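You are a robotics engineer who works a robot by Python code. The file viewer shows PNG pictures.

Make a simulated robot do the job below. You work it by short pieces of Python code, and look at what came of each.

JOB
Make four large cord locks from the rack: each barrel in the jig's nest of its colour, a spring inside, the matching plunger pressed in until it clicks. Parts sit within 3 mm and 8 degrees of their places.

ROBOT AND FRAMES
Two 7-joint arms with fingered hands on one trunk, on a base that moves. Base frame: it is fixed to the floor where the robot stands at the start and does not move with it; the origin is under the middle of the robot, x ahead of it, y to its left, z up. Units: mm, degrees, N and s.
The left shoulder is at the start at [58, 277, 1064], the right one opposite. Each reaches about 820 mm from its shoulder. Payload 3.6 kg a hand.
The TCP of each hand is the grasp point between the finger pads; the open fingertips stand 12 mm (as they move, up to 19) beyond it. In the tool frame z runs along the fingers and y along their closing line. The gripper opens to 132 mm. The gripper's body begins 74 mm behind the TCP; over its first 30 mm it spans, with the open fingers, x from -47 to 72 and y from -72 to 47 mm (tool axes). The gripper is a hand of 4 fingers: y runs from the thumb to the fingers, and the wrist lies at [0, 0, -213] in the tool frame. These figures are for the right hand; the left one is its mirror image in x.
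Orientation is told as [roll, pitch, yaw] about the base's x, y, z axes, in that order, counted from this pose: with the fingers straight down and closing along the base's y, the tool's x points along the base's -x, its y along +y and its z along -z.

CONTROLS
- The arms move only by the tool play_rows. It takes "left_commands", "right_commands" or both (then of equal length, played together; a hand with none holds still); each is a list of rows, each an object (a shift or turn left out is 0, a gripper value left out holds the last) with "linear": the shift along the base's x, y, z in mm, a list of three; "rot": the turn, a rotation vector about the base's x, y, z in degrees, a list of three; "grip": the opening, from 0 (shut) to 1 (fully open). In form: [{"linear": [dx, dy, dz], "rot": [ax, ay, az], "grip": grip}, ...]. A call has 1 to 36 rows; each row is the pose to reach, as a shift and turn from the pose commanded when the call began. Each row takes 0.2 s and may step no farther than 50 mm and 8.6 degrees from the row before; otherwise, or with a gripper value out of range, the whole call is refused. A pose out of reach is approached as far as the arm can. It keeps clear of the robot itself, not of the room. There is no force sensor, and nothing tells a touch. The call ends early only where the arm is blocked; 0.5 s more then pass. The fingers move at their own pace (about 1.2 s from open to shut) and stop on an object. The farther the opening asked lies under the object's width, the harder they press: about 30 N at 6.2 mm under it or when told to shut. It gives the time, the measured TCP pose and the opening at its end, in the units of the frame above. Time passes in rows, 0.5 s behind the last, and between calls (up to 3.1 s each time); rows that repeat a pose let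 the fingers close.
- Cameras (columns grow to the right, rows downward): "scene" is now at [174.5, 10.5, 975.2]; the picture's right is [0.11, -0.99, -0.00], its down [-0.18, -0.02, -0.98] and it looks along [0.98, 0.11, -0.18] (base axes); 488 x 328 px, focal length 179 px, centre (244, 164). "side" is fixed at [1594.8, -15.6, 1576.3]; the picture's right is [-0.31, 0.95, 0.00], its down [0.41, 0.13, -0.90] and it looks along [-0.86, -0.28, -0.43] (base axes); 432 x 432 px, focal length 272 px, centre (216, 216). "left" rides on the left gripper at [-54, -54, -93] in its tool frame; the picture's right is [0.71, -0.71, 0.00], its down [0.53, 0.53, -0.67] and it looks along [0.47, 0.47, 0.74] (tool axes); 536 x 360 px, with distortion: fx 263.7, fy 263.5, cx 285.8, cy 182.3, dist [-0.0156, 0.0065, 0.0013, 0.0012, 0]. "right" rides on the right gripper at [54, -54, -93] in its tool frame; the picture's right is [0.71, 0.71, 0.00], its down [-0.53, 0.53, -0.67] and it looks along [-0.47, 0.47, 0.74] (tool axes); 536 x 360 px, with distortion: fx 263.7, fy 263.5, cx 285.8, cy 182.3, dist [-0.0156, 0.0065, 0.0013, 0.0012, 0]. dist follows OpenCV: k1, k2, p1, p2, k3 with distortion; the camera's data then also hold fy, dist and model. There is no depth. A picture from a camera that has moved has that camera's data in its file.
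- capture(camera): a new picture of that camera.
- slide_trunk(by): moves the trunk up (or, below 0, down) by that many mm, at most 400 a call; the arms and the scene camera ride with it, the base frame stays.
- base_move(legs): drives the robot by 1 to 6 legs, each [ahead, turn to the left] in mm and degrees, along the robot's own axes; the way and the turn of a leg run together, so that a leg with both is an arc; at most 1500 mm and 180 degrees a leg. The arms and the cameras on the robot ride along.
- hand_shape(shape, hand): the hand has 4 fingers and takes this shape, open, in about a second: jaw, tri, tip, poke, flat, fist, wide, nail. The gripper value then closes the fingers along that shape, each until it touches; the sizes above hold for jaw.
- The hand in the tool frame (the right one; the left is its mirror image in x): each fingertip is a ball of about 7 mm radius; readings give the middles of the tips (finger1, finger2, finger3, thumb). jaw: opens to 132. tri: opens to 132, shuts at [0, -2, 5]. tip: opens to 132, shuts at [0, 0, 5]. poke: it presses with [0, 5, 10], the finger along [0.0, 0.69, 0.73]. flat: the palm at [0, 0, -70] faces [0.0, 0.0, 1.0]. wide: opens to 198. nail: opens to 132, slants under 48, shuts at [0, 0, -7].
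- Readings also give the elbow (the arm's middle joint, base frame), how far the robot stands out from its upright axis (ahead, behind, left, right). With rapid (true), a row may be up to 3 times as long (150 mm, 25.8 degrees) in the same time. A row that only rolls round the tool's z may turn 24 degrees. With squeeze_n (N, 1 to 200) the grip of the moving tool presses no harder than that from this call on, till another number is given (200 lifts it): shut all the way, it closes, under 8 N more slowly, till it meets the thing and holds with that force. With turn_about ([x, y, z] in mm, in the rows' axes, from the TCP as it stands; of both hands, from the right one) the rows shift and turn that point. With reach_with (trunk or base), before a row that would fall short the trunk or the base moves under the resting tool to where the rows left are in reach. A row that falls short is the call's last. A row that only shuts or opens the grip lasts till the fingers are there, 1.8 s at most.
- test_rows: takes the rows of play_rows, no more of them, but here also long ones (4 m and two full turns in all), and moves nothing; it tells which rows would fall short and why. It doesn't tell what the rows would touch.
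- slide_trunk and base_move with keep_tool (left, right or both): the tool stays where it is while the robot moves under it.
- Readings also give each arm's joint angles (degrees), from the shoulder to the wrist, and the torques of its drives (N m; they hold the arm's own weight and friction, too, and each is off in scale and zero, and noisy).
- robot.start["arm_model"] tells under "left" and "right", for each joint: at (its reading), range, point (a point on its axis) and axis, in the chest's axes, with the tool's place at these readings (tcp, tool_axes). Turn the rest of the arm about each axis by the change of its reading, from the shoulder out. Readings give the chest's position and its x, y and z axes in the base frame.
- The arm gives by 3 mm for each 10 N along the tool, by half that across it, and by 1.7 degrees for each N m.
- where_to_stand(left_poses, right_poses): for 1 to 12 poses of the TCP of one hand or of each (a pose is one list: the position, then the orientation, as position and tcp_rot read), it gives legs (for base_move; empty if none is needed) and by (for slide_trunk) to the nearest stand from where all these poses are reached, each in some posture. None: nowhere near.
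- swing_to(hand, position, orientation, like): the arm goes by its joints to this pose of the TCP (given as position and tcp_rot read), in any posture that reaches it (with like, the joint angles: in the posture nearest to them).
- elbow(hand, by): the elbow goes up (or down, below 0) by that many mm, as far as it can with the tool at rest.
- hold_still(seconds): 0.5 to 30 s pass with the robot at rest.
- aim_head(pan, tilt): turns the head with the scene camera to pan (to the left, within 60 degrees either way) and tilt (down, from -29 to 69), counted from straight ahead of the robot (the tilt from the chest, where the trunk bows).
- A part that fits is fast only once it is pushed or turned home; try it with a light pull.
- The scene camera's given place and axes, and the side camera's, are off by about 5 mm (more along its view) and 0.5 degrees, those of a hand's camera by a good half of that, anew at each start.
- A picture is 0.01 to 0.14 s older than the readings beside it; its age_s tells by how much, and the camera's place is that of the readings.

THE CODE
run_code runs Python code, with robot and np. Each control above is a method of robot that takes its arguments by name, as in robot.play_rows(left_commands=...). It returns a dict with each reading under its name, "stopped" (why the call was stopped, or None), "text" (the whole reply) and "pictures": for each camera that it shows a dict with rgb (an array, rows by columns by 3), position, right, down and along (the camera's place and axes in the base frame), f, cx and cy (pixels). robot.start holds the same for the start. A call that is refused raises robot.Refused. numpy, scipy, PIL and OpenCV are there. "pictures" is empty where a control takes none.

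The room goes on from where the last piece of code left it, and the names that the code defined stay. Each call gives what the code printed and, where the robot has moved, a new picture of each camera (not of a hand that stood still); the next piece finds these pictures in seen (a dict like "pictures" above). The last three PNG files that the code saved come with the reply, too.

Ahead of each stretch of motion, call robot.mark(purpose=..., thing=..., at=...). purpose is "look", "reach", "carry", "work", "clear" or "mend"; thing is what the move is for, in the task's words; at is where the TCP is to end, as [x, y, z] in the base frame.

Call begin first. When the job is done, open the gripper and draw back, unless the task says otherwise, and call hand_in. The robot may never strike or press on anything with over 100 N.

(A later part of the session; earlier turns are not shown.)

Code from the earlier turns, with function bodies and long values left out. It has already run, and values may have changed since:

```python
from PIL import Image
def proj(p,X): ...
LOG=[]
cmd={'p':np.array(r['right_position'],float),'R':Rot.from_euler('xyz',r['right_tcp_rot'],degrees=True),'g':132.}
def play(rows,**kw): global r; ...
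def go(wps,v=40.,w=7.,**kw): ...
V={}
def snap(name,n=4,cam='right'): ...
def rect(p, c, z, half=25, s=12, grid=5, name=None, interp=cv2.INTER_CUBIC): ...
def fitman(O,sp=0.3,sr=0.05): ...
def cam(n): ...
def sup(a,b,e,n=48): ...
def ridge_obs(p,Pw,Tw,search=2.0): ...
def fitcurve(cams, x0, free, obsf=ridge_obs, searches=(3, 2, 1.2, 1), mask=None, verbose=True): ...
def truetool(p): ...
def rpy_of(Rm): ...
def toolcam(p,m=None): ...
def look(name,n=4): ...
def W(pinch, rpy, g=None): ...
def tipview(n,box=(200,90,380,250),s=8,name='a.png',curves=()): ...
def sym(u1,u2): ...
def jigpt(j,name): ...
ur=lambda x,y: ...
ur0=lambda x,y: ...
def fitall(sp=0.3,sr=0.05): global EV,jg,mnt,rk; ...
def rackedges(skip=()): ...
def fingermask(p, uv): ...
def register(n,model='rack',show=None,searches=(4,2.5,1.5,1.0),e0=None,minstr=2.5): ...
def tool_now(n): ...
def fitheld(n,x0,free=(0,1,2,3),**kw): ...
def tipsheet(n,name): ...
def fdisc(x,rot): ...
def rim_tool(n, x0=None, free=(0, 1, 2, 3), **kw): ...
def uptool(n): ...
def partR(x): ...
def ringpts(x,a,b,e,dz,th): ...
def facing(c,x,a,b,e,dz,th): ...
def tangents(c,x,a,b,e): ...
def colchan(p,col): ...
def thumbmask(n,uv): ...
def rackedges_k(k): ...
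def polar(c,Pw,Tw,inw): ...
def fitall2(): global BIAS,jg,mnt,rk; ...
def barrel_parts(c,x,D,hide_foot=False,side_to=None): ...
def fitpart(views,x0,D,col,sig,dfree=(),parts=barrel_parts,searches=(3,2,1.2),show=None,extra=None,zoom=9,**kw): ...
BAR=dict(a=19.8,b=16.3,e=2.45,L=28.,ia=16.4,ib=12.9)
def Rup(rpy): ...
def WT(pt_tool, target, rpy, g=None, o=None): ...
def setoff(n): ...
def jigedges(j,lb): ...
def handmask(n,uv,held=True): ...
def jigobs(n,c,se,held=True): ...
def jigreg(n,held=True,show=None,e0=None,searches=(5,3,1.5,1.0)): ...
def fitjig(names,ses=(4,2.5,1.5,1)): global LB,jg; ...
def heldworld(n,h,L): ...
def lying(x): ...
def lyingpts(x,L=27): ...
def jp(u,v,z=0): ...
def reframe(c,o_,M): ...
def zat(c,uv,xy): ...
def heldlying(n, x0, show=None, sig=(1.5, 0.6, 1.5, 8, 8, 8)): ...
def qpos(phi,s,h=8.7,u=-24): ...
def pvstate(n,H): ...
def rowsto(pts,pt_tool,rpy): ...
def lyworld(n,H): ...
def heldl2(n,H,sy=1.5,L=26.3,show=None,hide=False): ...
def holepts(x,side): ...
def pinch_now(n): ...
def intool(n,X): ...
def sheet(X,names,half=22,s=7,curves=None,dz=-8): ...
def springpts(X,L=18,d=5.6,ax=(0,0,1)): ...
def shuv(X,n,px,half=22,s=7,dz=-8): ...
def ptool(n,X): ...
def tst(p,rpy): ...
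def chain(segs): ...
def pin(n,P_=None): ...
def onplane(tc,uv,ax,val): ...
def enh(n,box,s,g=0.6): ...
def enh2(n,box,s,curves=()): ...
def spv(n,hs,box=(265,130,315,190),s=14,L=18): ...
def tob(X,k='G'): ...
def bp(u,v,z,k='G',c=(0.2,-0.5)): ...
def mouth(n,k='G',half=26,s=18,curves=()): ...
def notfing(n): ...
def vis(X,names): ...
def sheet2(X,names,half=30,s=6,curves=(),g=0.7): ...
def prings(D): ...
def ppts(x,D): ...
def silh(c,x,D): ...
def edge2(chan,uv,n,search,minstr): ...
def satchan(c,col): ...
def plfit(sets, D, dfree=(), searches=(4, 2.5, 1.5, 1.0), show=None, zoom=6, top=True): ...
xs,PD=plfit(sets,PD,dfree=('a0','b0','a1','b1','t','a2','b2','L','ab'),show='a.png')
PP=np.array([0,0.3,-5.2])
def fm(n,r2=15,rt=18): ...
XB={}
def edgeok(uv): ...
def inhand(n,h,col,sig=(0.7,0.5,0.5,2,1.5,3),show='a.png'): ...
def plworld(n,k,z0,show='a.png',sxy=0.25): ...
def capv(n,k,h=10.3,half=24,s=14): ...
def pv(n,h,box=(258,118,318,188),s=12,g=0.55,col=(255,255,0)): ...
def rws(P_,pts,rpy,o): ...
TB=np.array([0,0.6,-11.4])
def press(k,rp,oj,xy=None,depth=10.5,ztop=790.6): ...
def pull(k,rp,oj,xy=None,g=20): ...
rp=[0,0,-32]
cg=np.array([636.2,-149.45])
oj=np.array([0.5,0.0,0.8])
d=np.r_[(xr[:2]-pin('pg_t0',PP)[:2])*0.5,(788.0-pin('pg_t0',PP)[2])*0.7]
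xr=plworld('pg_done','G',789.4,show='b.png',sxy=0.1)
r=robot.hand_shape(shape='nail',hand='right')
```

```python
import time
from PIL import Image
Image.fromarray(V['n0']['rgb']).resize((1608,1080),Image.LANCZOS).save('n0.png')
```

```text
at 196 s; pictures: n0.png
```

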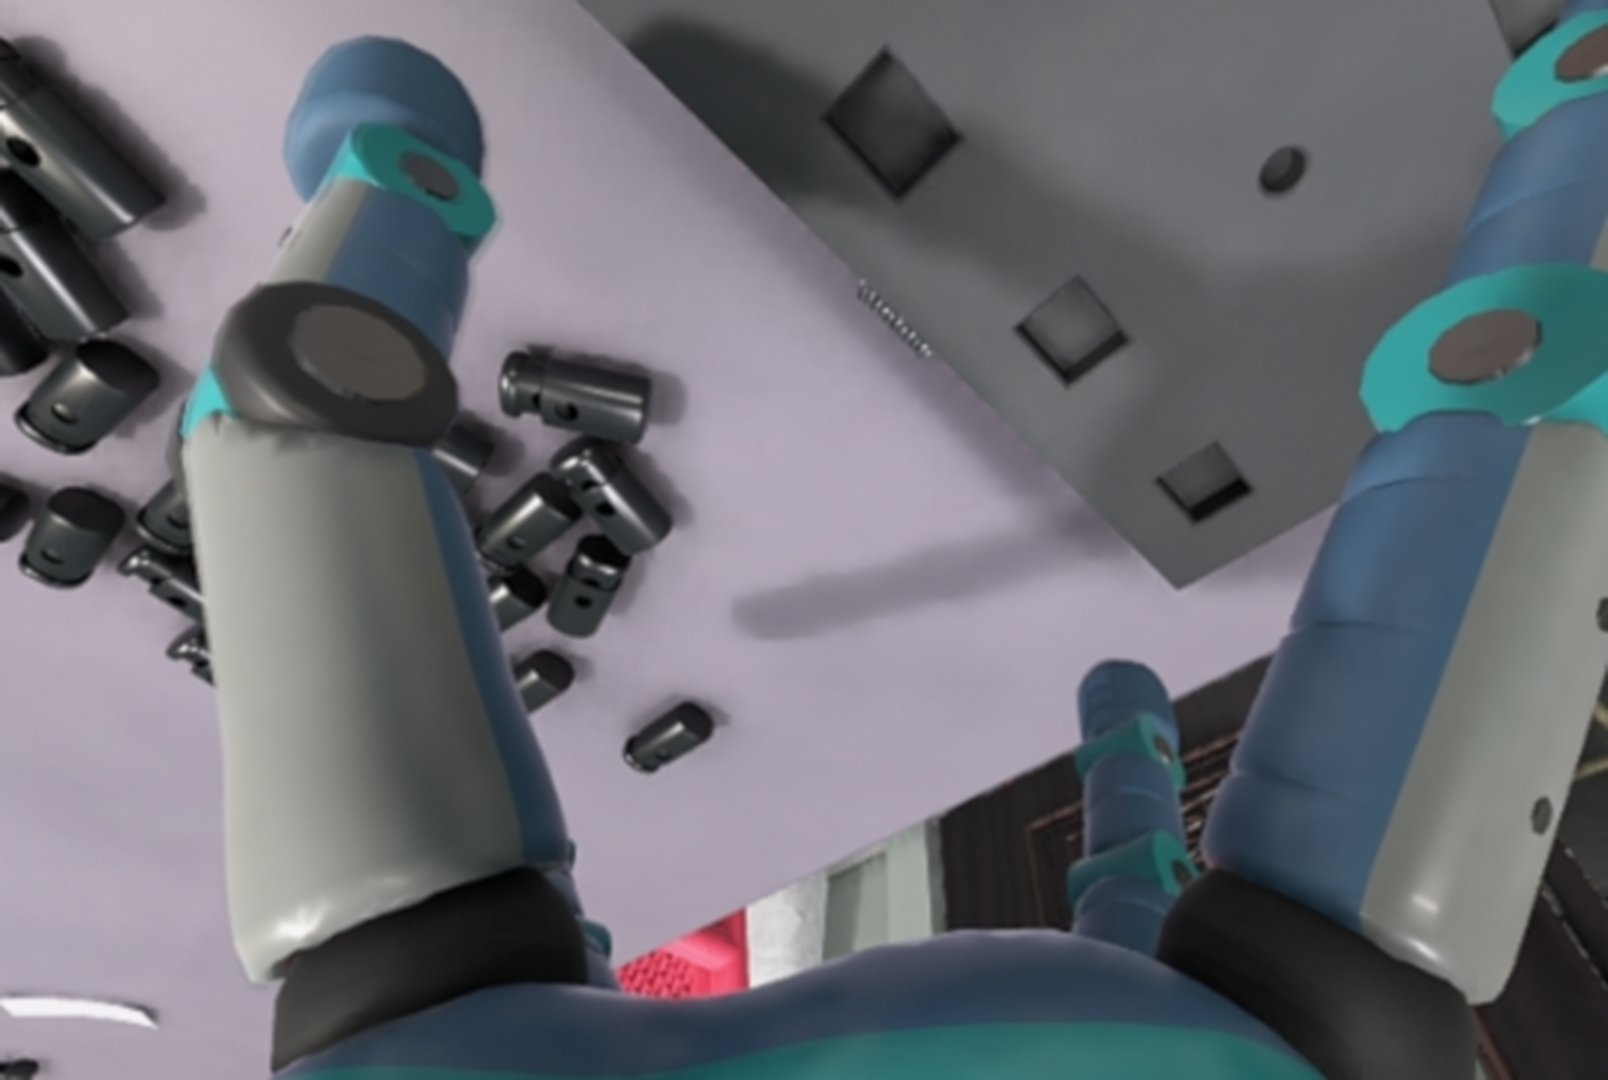

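```python
print(list(V.keys()))
print(BAR, PD)
ps=snap('sc_r',4,'scene'); pd_=snap('sd_r',4,'side')
Image.fromarray(ps['rgb']).resize((1464,984),Image.LANCZOS).save('a.png')
Image.fromarray(pd_['rgb']).resize((1296,1296),Image.LANCZOS).save('b.png')
register('n0')
rect(cam('n0'),[700,110],740,half=130,s=4,grid=10,name='c.png')
```

```text
['v1', 'v2', 'v2b', 'v0', 'v2c', 'y_pre', 'y_pre2', 'y_grip', 'y_hov', 'sc1', 'sd1', 'g_pre', 'g_pre2', 'g_grip', 'g_grip2', 'g_l1', 'g_l2', 'g_l3', 'g_hov', 'g_in', 'g_rel', 'ly_hov', 'ly_pre', 'ly_grip', 'ly_l1', 'pv0', 'pv1', 'pv2', 'pv3', 'pv4', 'y2_hov', 'y2_in', 'y2_rel', 'b_hov', 'b_pre', 'b_grip', 'b_hov2', 'b_hov3', 'b_hov4', 'b_in', 'r_pre', 'r_grip', 'r_hov', 'r_in', 'r_rel', 's1_pre', 's1_at', 's1_grip', 's1_l', 's1_hov', 's1_in', 's1_rel', 's2_at', 'left0', 's2_grip', 's2_l', 's2_hov', 'sc_s2', 's2_in', 's2_rel', 's4_pre', 's4_pre_b', 's4_at', 's4_grip', 's4_hov', 's4_in', 's4_rel', 's4_rel_b', 'm0', 'm1', 'm2', 's3_pre', 's3_at', 's3_at2', 's3_grip', 's3_grip2', 's3_g3', 'sd3', 'sc3', 's3_up', 'pr_at', 'pr_grip', 'pr_hov', 'pr_in1', 'pr_in2', 'pr_rel', 'pr_p1', 'pr_u1', 'pr_h2', 'pr_p2', 'pr_p3', 'pr_t0', 'pr_t1', 'pr_done', 'pb_at', 'pb_grip', 'pb_hov', 'pb_in1', 'pb_rel', 'pb_p', 'pb_t0', 'pb_t1', 'pb_done', 'pg_pre', 'pg_at', 'pg_grip', 'pg_hov', 'pg_in1', 'pg_rel', 'pg_p', 'pg_t0', 'pg_t1', 'pg_done', 'n0']
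{'a': np.float64(19.860704169068814), 'b': np.float64(16.406038096879225), 'e': np.float64(2.372773580856955), 'L': 26.1, 'ia': np.float64(15.947825159678548), 'ib': np.float64(12.53354036965651)} {'a0': np.float64(17.807846418404065), 'b0': np.float64(14.314217259288059), 'a1': np.float64(18.78378373831893), 'b1': np.float64(15.437904752131104), 't': np.float64(3.41262676734882), 'a2': np.float64(14.530192408590533), 'b2': np.float64(10.122879801299993), 'L': np.float64(17.03501409222931), 'ab': np.float64(16.967259912695575), 'e': 2.37}
reg n0 [-0.52, 0.96, -0.83, -0.02, 0.0, -0.02] n 106 med 0.14 sd [0.19, 0.15, 0.19]
at 196 s; pictures: a.png, b.png, c.png
```

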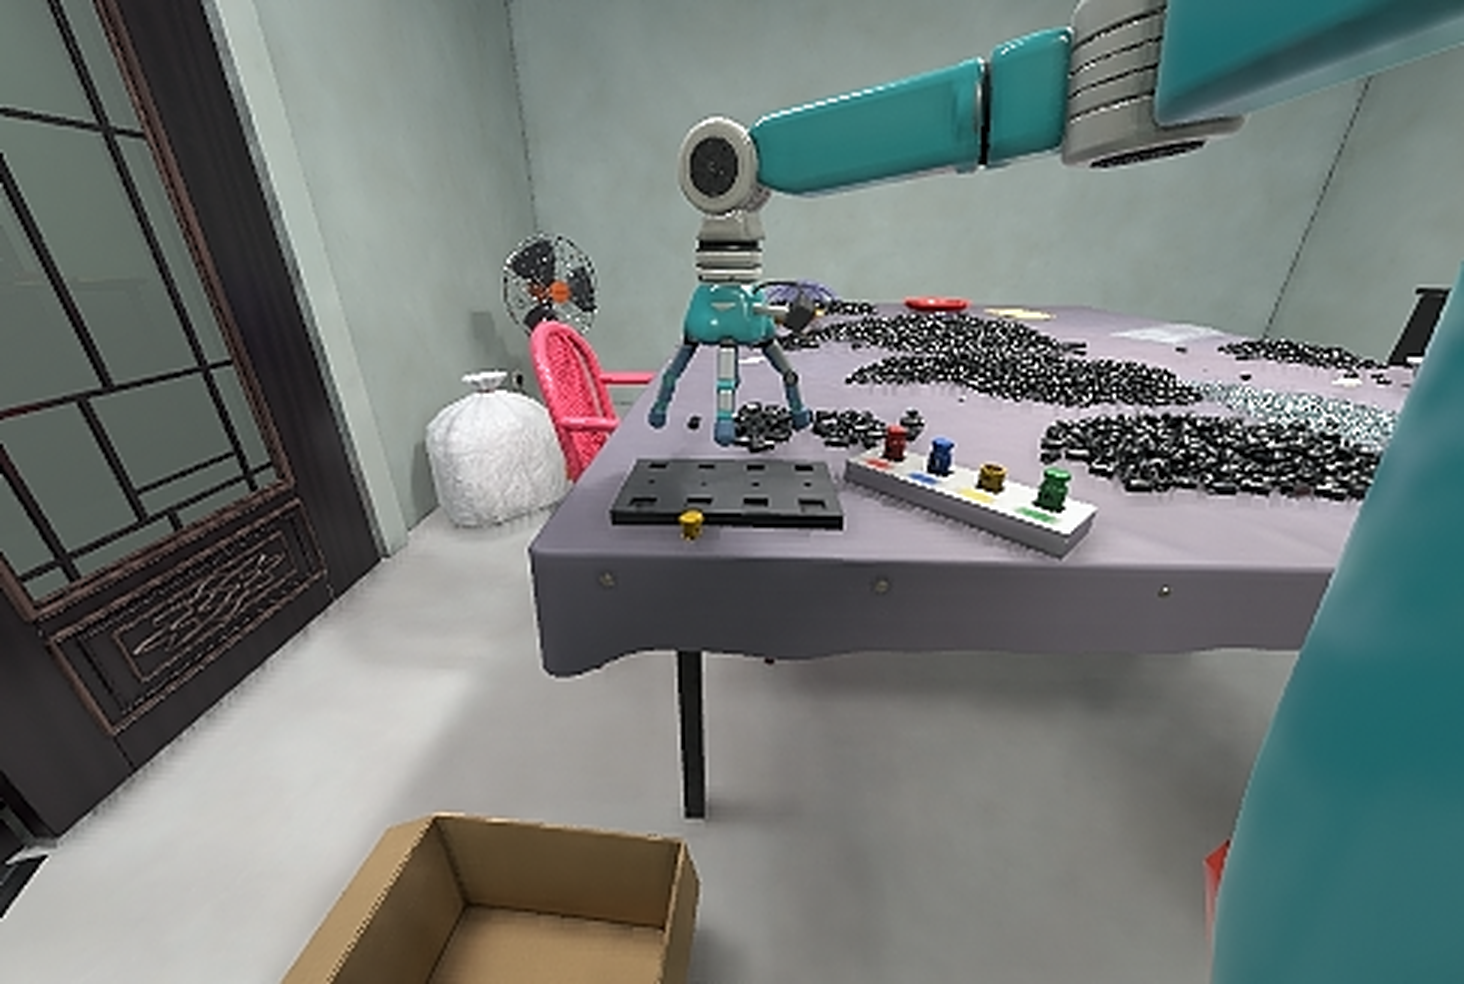

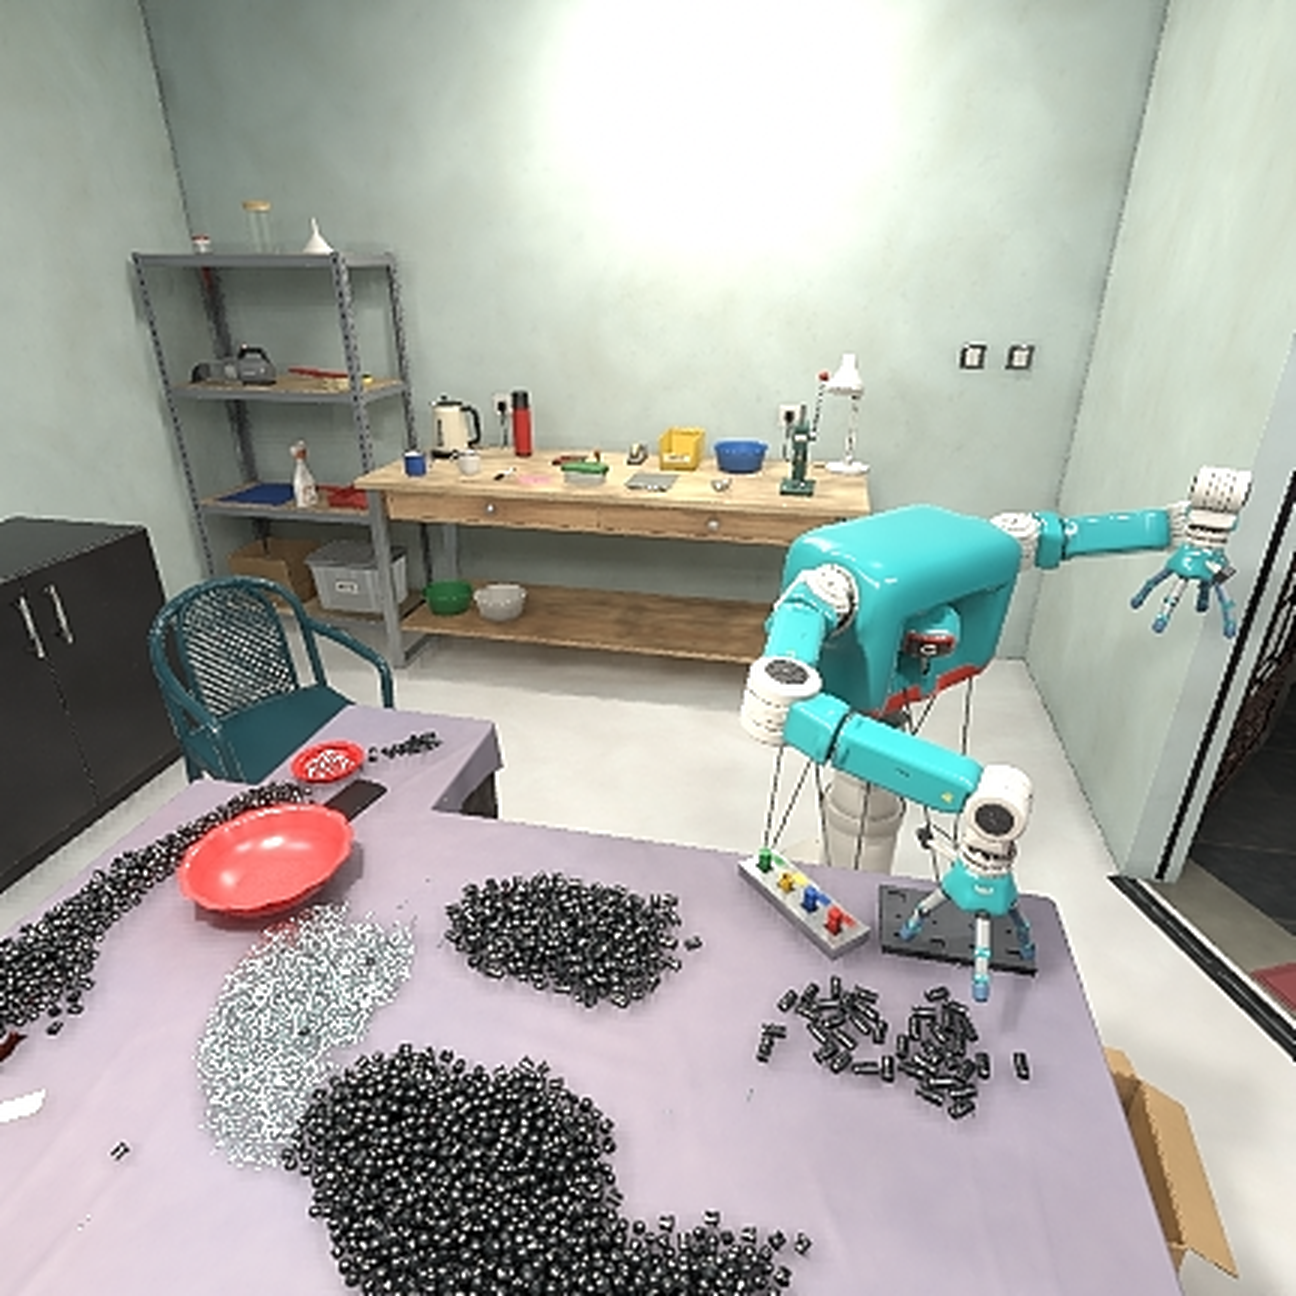

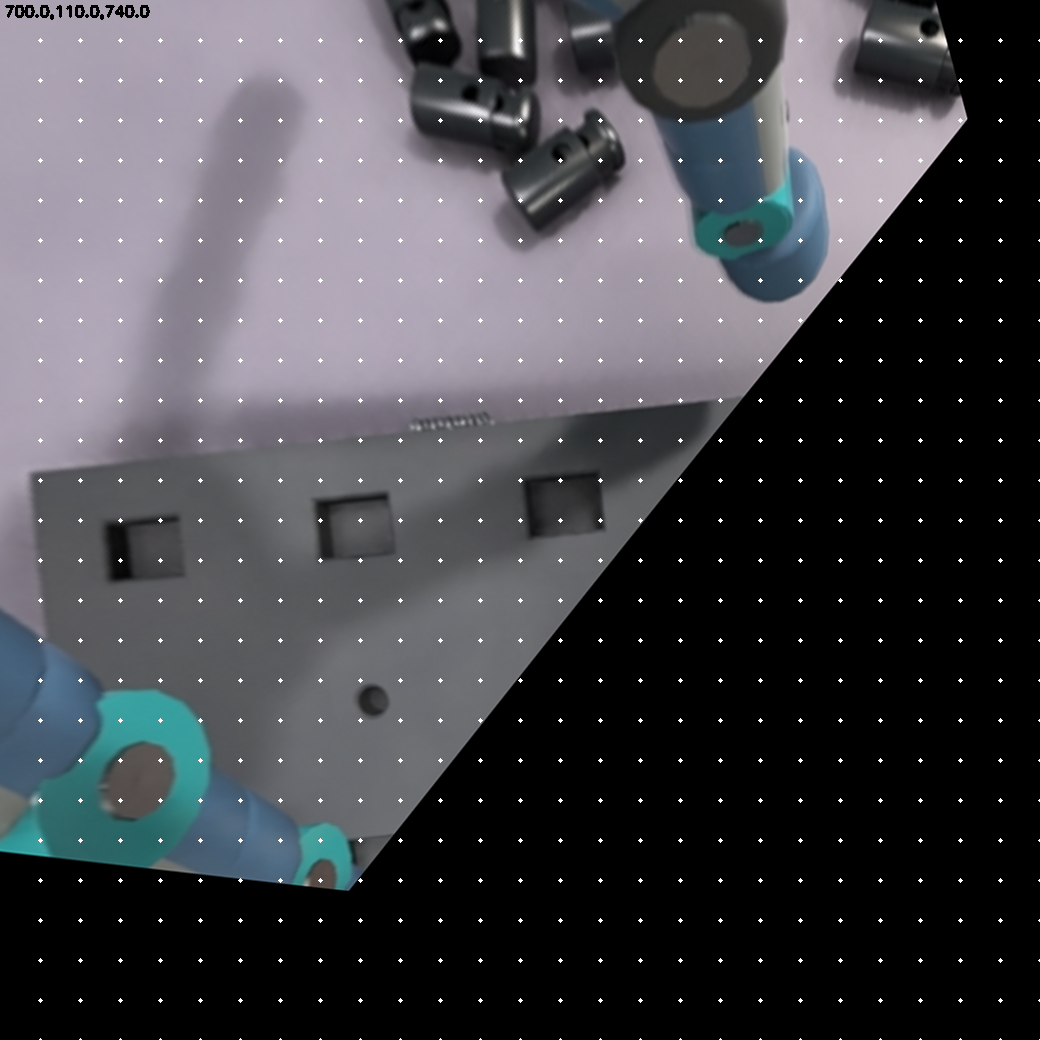

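```python
cands=[]
for n in V:
    if n.startswith(('sc','sd','left')): continue
    try:
        c=cam(n)
    except Exception as e:
        continue
    X=XB['Y'][:3]; d=X-c['position']; 
    if d@c['along']<20: continue
    u=proj(c,X)[0]
    if 0<u[0]<536 and 0<u[1]<360:
        cands.append((round(float(np.degrees(np.arccos(-d[2]/np.linalg.norm(d)))),1),round(float(np.linalg.norm(d))),n))
cands.sort(); print(cands[:30])
names=[c[2] for c in cands if list(V).index(c[2])>=list(V).index('y2_rel')][:10]
a=sheet2(XB['Y'][:3]+[0,0,4],names[:5],half=36,s=4,g=0.5); b=sheet2(XB['Y'][:3]+[0,0,4],names[5:10],half=36,s=4,g=0.5)
Image.fromarray(np.vstack([a,b])).save('a.png')
ims=[rect(cam(n),[640,0],740,half=220,s=1.6,grid=20) for n in ('v1','v2')]
Image.fromarray(np.hstack(ims)).save('b.png')
rect(V['sc_r'],[640,30],740,half=260,s=2.2,grid=20,name='c.png')
```

```text
[(26.5, 131, 's4_hov'), (28.3, 119, 's4_in'), (29.1, 121, 's4_rel'), (29.1, 121, 's4_rel_b'), (30.0, 108, 'pv0'), (30.2, 129, 'm2'), (31.9, 123, 'y2_hov'), (32.6, 122, 'm0'), (32.7, 103, 'pv1'), (32.9, 114, 'y2_rel'), (33.0, 115, 'y2_in'), (33.2, 123, 'm1'), (33.4, 471, 'v0'), (34.0, 97, 'pv2'), (35.9, 96, 'pv4'), (36.3, 96, 'pv3'), (38.2, 135, 'y_hov'), (43.3, 164, 's2_hov'), (45.6, 163, 'pg_hov'), (46.1, 165, 'pb_hov'), (46.2, 163, 'pg_p'), (46.2, 165, 'pb_p'), (46.6, 160, 'pb_in1'), (46.6, 161, 'pg_in1'), (46.8, 160, 'pg_t1'), (47.1, 157, 'g_hov'), (47.4, 153, 's2_rel'), (47.4, 160, 'pb_rel'), (47.4, 161, 'pb_t1'), (47.6, 160, 'pb_t0')]
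at 196 s; pictures: a.png, b.png, c.png
```

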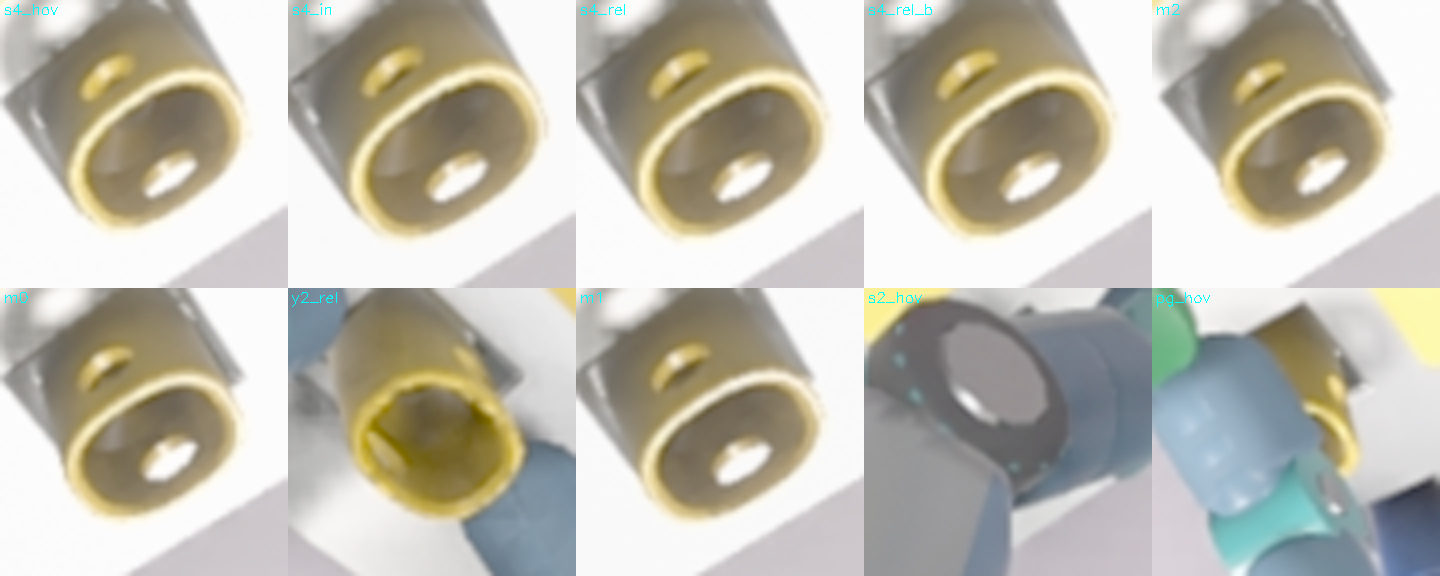

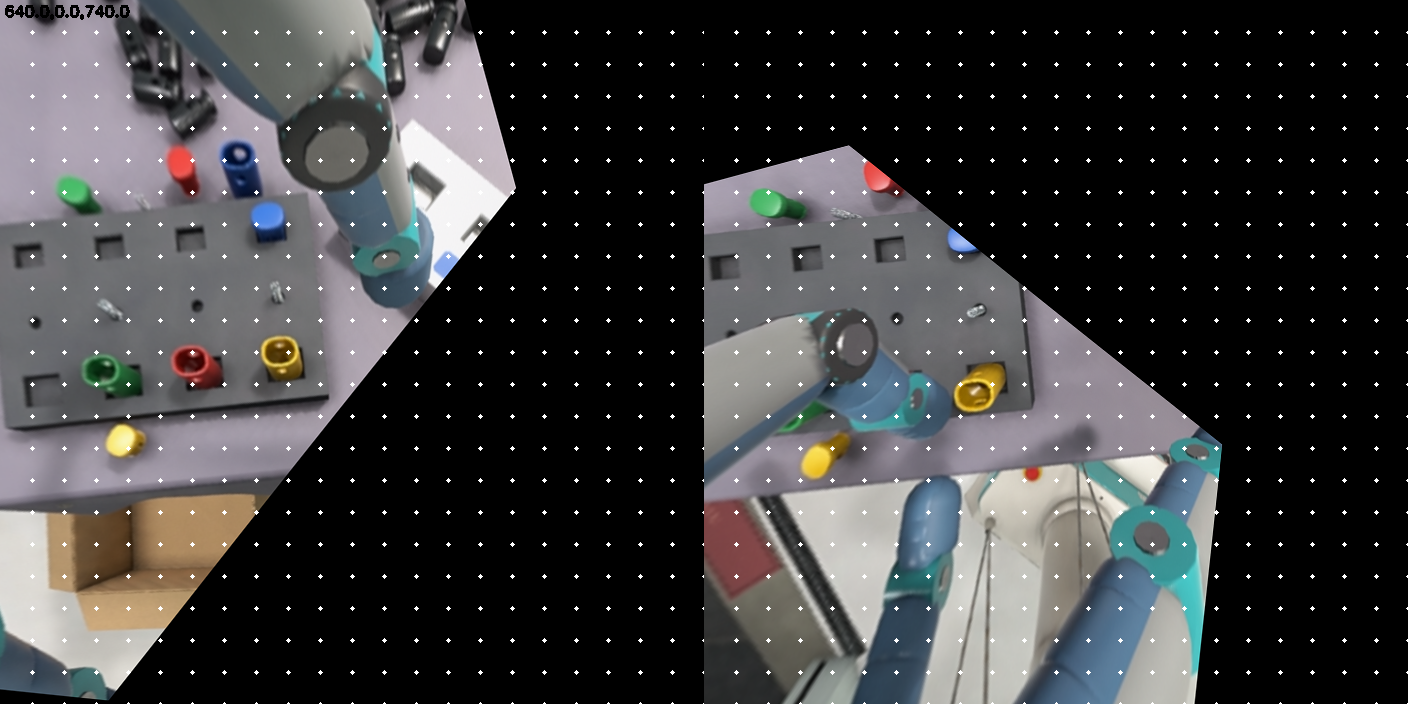

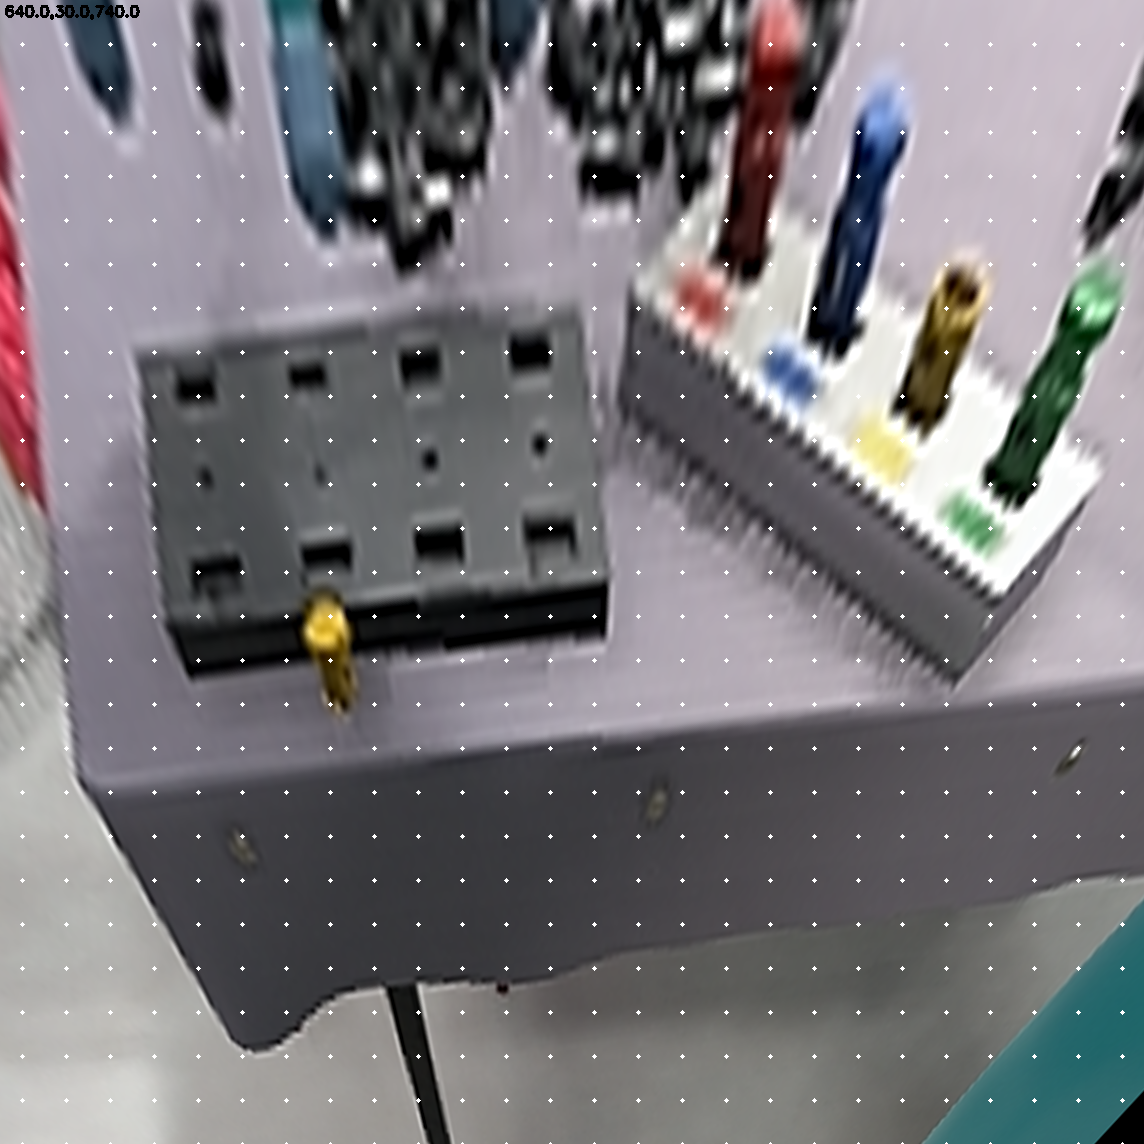

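```python
for i,l in enumerate(LOG):
    if i>=40 and 'right_fingertips' in l:
        print(i,l['right_gripper_width'],l['right_fingertips'])
print(r['text'][:1500])
```

```text
40 0.8 [[89.0, -0.3, -2.7], [0.5, 8.0, 6.2], [-90.5, -0.5, -4.5], [-0.3, -8.0, 5.0]]
41 0.9 [[89.0, -0.3, -2.7], [-0.2, 7.1, 5.9], [-90.5, -0.5, -4.5], [-0.3, -8.0, 5.0]]
42 14.1 [[95.1, 0.5, -8.6], [0.3, 13.9, 5.3], [-96.2, 0.1, -9.5], [0.1, -14.4, 5.1]]
43 14.1 [[94.8, -0.8, -8.4], [0.3, 13.9, 5.3], [-96.2, 0.1, -9.5], [0.1, -14.4, 5.1]]
44 0.0 [[93.1, -0.6, -6.4], [0.2, 8.9, 6.3], [-93.6, -0.1, -8.6], [-0.4, -6.9, 5.7]]
45 0.0 [[93.6, 0.3, -6.8], [0.2, 8.9, 6.3], [-92.5, 0.0, -6.9], [-0.4, -6.9, 5.7]]
46 0.0 [[93.6, 0.3, -6.8], [0.2, 8.9, 6.3], [-92.5, 0.0, -6.9], [-0.4, -6.9, 5.7]]
47 0.3 [[93.6, 0.3, -6.8], [0.1, 8.3, 4.4], [-92.5, 0.0, -6.9], [-0.4, -6.9, 5.7]]
48 14.6 [[95.8, 0.4, -9.1], [0.2, 13.4, 4.6], [-91.6, -0.2, -5.6], [0.1, -13.9, 5.2]]
49 14.6 [[95.8, 0.4, -9.1], [0.2, 13.4, 4.6], [-91.6, -0.2, -5.6], [0.1, -13.9, 5.2]]
50 14.6 [[95.8, 0.4, -9.1], [0.2, 13.4, 4.6], [-91.6, -0.2, -5.6], [0.1, -13.9, 5.2]]
51 2.6 [[92.4, 0.1, -5.6], [0.2, 8.3, 5.7], [-91.7, 0.3, -5.1], [0.7, -7.7, 4.8]]
52 2.6 [[90.3, 0.0, -4.3], [0.2, 8.3, 5.7], [-88.5, -0.5, -3.1], [0.7, -7.7, 4.8]]
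53 2.0 [[90.3, 0.0, -4.3], [0.2, 8.3, 5.7], [-88.5, -0.5, -3.1], [-0.1, -6.9, 5.4]]
54 14.0 [[95.6, -0.1, -7.7], [0.2, 14.3, 5.1], [-94.6, -0.5, -6.8], [0.0, -13.0, 5.0]]
55 14.0 [[96.6, -0.4, -9.2], [0.2, 14.3, 5.1], [-96.0, -0.1, -9.3], [0.0, -13.0, 5.0]]
56 14.2 [[96.6, -0.4, -9.2], [0.7, 15.4, 5.8], [-96.0, -0.1, -9.3], [0.0, -13.0, 5.0]]
57 13.8 [[96.6, -0.4, -9.2], [-0.4, 13.3, 4.9], [-96.0, -0.1, -9.3], [0.0, -13.0, 5.0]]
58 13.8 [[96.6, -0.4, -9.2], [-0.4, 13.3, 4.9], [-96.0, -0.1, -9.3], [0.0, -13.0, 5.0]]
59 13.8 [[96.6, -0.4, -9.2], [-0.4, 13.3, 4.9], [-96.0, -0.1, -9.3], [0.0, -13.0, 5.0]]
60 13.6 [[96.6, -0.4, -9.2], [-0.4, 13.3, 4.9], [-96.0, -0.1, -9.3], [0.0, -13.0, 5.0]]
61 5.7 [[96.6, -0.4, -9.2], [0.4, 7.6, 5.7], [-96.0, -0.1, -9.3], [-0.2, -11.3, 5.1]]
62 2.2 [[89.2, 0.1, -3.2], [-0.4, 3.2, 3.4], [-89.7, -0.2, -3.8], [0.2, -9.0, 5.6]]
63 0.0 [[92.5, -0.5, -4.9], [-0.3, 3.0, 5.8], [-89.7, -0.2, -3.8], [-0.3, -5.5, 6.2]]
64 21.9 [[91.2, 0.1, -5.1], [0.4, 17.0, 4.5], [-92.1, 0.6, -5.1], [0.2, -17.5, 4.9]]
65 11.9 [[88.9, 0.0, -2.3], [-0.5, 13.0, 5.4], [-88.8, 0.5, -3.4], [0.0, -12.6, 4.8]]
66 11.9 [[86.6, 0.1, -2.1], [-0.5, 13.0, 5.4], [-86.8, -0.1, -2.4], [0.0, -12.6, 4.8]]
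67 11.9 [[86.6, 0.1, -2.1], [-0.5, 13.0, 5.4], [-86.8, -0.1, -2.4], [0.0, -12.6, 4.8]]
68 11.9 [[86.6, 0.1, -2.1], [-0.5, 13.0, 5.4], [-86.8, -0.1, -2.4], [0.0, -12.6, 4.8]]
69 17.4 [[92.1, 0.3, -6.0], [0.2, 16.0, 5.3], [-93.0, -0.6, -6.1], [-0.2, -15.6, 5.0]]
70 19.6 [[95.9, 0.6, -8.7], [-0.1, 11.1, 2.1], [-96.5, -0.8, -10.3], [-0.2, -15.6, 5.0]]
71 18.5 [[95.9, 0.6, -8.7], [0.2, 20.3, 6.6], [-96.5, -0.8, -10.3], [-0.2, -15.6, 5.0]]
72 0.0 [[88.6, -0.7, -2.9], [0.0, 4.5, 5.0], [-85.2, 0.3, -1.0], [-0.6, -2.5, 3.4]]
73 0.0 [[75.2, -0.3, 3.8], [0.0, 3.4, 3.5], [-79.2, -0.3, 3.3], [0.4, -2.1, 4.1]]
74 0.0 [[75.2, -0.3, 3.8], [0.0, 3.4, 3.5], [-79.2, -0.3, 3.3], [0.4, -2.1, 4.1]]
75 20.0 [[92.6, 0.4, -6.0], [0.1, 16.6, 6.3], [-91.9, -0.4, -5.7], [0.0, -16.6, 4.9]]
76 13.2 [[86.8, 0.4, -2.3], [-0.5, 11.2, 5.1], [-86.7, 0.0, -2.8], [0.5, -13.4, 4.2]]
77 20.9 [[94.8, -0.1, -7.9], [0.0, 16.6, 6.0], [-92.2, 0.2, -5.8], [0.3, -17.0, 5.1]]
78 20.9 [[96.3, 0.8, -10.1], [0.0, 16.6, 6.0], [-95.7, 0.2, -10.1], [0.3, -17.0, 5.1]]
79 11.6 [[91.6, -0.2, -5.8], [0.6, 11.7, 7.1], [-91.4, -0.3, -5.2], [0.6, -13.1, 4.6]]
80 11.4 [[87.2, 0.3, -2.3], [0.6, 11.7, 7.1], [-85.9, -0.5, -2.8], [0.6, -13.1, 4.6]]
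81 10.6 [[87.2, 0.3, -2.3], [0.5, 12.4, 5.8], [-85.9, -0.5, -2.8], [0.6, -13.1, 4.6]]
82 20.5 [[94.3, 0.1, -8.6], [0.6, 17.5, 5.1], [-94.8, 0.2, -9.0], [0.6, -18.0, 4.4]]
83 0.1 [[79.1, 0.4, 3.2], [-0.6, 3.8, 4.0], [-82.9, 0.6, 0.3], [0.3, -2.8, 3.8]]
84 19.9 [[95.9, 0.0, -10.1], [-0.4, 17.1, 5.0], [-96.9, -0.4, -9.9], [-0.4, -16.9, 4.6]]
85 12.9 [[85.1, -0.7, -1.0], [-0.1, 12.1, 5.4], [-91.2, 0.4, -4.7], [0.1, -11.9, 3.9]]
86 22.4 [[90.4, 0.1, -4.5], [0.1, 17.8, 5.5], [-95.4, 0.5, -9.0], [0.2, -17.7, 4.9]]
87 22.4 [[96.0, 0.2, -9.7], [0.1, 17.8, 5.5], [-96.0, -0.1, -9.2], [0.2, -17.7, 4.9]]
88 22.4 [[96.0, 0.2, -9.7], [0.1, 17.8, 5.5], [-96.0, -0.1, -9.2], [0.2, -17.7, 4.9]]
89 14.6 [[89.1, 0.2, -3.9], [-0.8, 14.5, 6.2], [-89.0, 0.2, -4.3], [-0.3, -13.2, 5.6]]
90 14.8 [[86.4, 0.1, -1.4], [0.1, 14.5, 4.4], [-85.4, 0.8, -1.7], [-0.3, -13.2, 5.6]]
91 14.8 [[86.4, 0.1, -1.4], [0.1, 14.5, 4.4], [-85.4, 0.8, -1.7], [-0.3, -13.2, 5.6]]
92 22.1 [[94.1, -0.7, -7.4], [-0.5, 18.3, 4.8], [-94.9, -0.2, -7.9], [0.0, -19.3, 5.3]]
93 0.0 [[79.7, 0.4, 2.5], [0.3, 3.8, 4.9], [-75.5, -0.7, 4.0], [-0.1, -2.6, 3.7]]
94 21.8 [[91.4, -0.7, -4.5], [-0.4, 17.5, 4.7], [-96.1, 0.3, -9.3], [-0.6, -17.7, 6.0]]
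95 14.2 [[86.3, -0.2, -2.5], [0.2, 15.9, 4.4], [-86.8, 0.6, -1.3], [0.2, -13.5, 6.4]]
96 22.7 [[94.1, -0.3, -7.8], [0.2, 18.3, 4.9], [-95.1, -0.1, -7.8], [0.9, -18.8, 5.4]]
97 22.7 [[96.0, 0.0, -8.7], [0.2, 18.3, 4.9], [-96.1, -0.4, -9.5], [0.9, -18.8, 5.4]]
98 125.0 [[96.0, 0.0, -8.7], [-0.4, 70.4, 5.9], [-96.1, -0.4, -9.5], [0.2, -71.6, 6.1]]
t: 195.5
left_position: [118.3, 439.9, 1036.6]
left_tcp_rot: [0.1, 0.1, 53.3]
left_gripper_width: 131.8
left_shape: jaw
left_fingertips: [[-72.3, -0.1, 4.7], [-0.1, 72.9, 5.5], [73.0, -0.4, 5.3], [-0.4, -72.8, 5.8]]
left_joint angles: [87.0, 64.3, -42.8, 110.7, -70.9, 114.7, -18.8]
left_joint torques: [11.41, 4.1, 6.04, -0.31, 0.12, -0.01, 0.15]
left_elbow: [-133.2, 492.7, 1122.8]
right_position: [732.0, 125.9, 795.3]
right_tcp_rot: [-0.2, 0.1, 5.9]
right_gripper_width: 125.0
right_shape: nail
right_fingertips: [[96.0, 0.0, -8.7], [-0.4, 70.4, 5.9], [-96.1, -0.4, -9.5], [0.2, -71.6, 6.1]]
right_joint angles: [66.8, 72.0, -66.0, 83.0, 90.2, -81.9, -17.7]
right_joint torques: [16.92, 8.05, 5.38, -0.49, -0.09, -0.12, -0.02]
right_elbow: [643.7, -147.9, 1053.8]
trunk travel left (down, up): [-325.0, 351.0]
robot x, y, heading: [73.4, -27.5, 53.4]
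stands out: [592.0, 260.0, 552.0, 593.0]
chest position: [85.1, -13.5, 1050.6]
chest axes: [[0.5961, 0.7992, -0.0769], [-0.8016, 0.5978, 0.0], [0.046, 0.0617, 0.997]]
head pan, tilt: [-45.0, 24.9]
at 196 s; pictures: none, as the robot has not moved
```

```python
setoff('n0')
SC=np.array([722.4,125.6,742.65])
robot.mark(purpose='mend',thing='spring',at=[727,126,750])
go([([729.5,126,785],6,50),([727.5,126,775],6,28)],v=8)
look('n1'); register('n1'); setoff('n1')
Image.fromarray(V['n1']['rgb']).resize((1608,1080),Image.LANCZOS).save('a.png')
```

```text
off [0.68, -0.45, 1.08]
99 t 197.0 cmd [727.5 126.  775. ] [0. 0. 6.] got [729.4, 125.7, 774.8] [-0.2, 0.1, 5.9] w 53.5 tips [[96.0, 0.0, -8.7], [0.7, 27.9, -5.8], [-96.1, -0.4, -9.5], [0.2, -40.2, 1.7]] q [64.9, 71.0, -66.4, 83.1, 88.9, -79.8, -17.1] tq [16.85, 7.37, 5.42, -0.22, -0.15, -0.09, 0.03]
n1 true tcp [727.37, 126.04, 773.1] [-0.19, 0.13, 6.01] off [0.13, -0.04, 1.9] [0.2, -0.11, -0.01]
reg n1 [1.12, 0.23, 0.64, -0.04, -0.01, -0.0] n 92 med 0.13 sd [0.17, 0.12, 0.18]
off [-0.99, -0.26, 1.26]
at 197 s; pictures: scene, right, side, a.png
```

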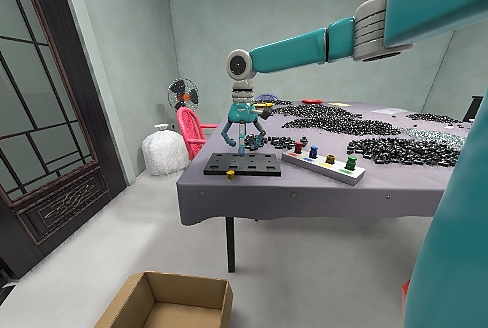

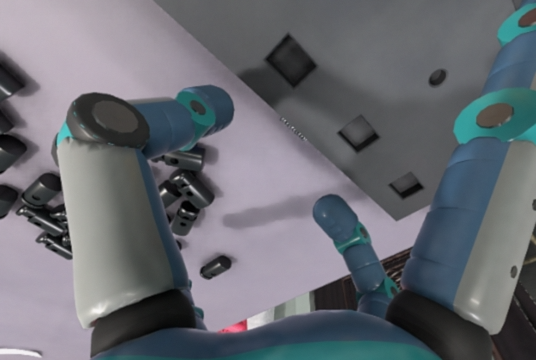

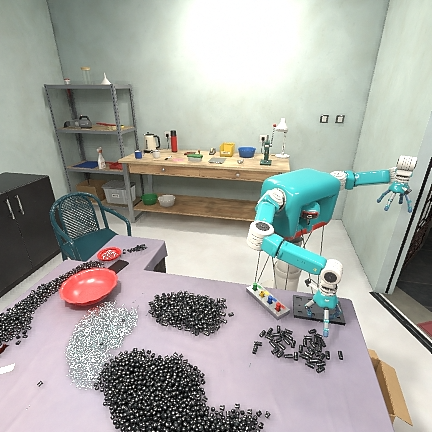

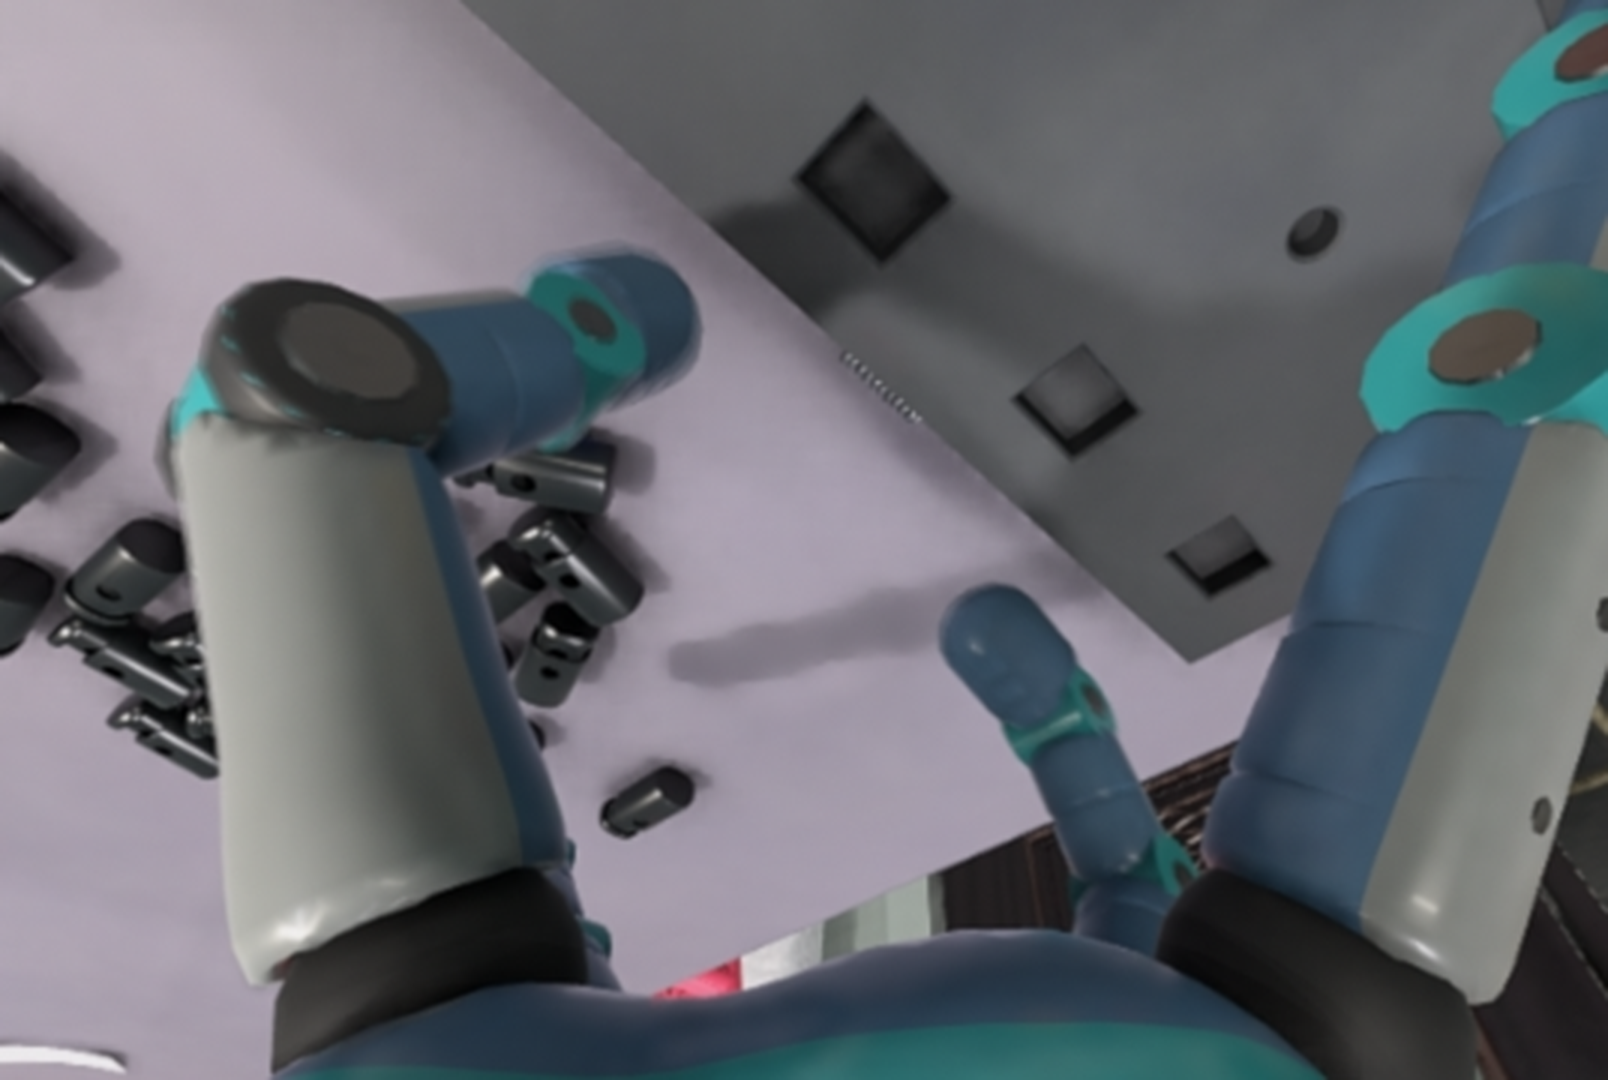

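```python
look('n1'); register('n1'); setoff('n1'); print(V['n1']['read'])
Image.fromarray(V['n1']['rgb'][60:260,150:400]).resize((1500,1200),Image.LANCZOS).save('a.png')
ps=snap('sc_r',4,'scene'); Image.fromarray(ps['rgb'][100:190,200:290]).resize((1080,1080),Image.LANCZOS).save('b.png')
pd_=snap('sd_r',4,'side'); Image.fromarray(pd_['rgb'][270:350,285:365]).resize((1040,1040),Image.LANCZOS).save('c.png')
```

```text
n1 true tcp [727.26, 126.27, 773.22] [-0.18, 0.12, 6.04] off [0.24, -0.27, 1.78] [0.19, -0.1, -0.04]
reg n1 [0.74, 0.54, 0.46, -0.05, -0.01, -0.0] n 91 med 0.13 sd [0.17, 0.12, 0.18]
off [-0.5, -0.82, 1.32]
{'right_position': [729.4, 125.7, 774.8], 'right_tcp_rot': [-0.2, 0.1, 5.9], 'right_gripper_width': 53.5, 'right_shape': 'nail', 'right_fingertips': [[96.0, 0.0, -8.7], [0.7, 27.9, -5.8], [-96.1, -0.4, -9.5], [0.2, -40.2, 1.7]], 'right_joint angles': [64.9, 71.0, -66.4, 83.1, 88.9, -79.8, -17.1], 'right_joint torques': [16.85, 7.37, 5.42, -0.22, -0.15, -0.09, 0.03], 'right_elbow': [643.3, -148.2, 1042.9]}
at 198 s; pictures: a.png, b.png, c.png
```

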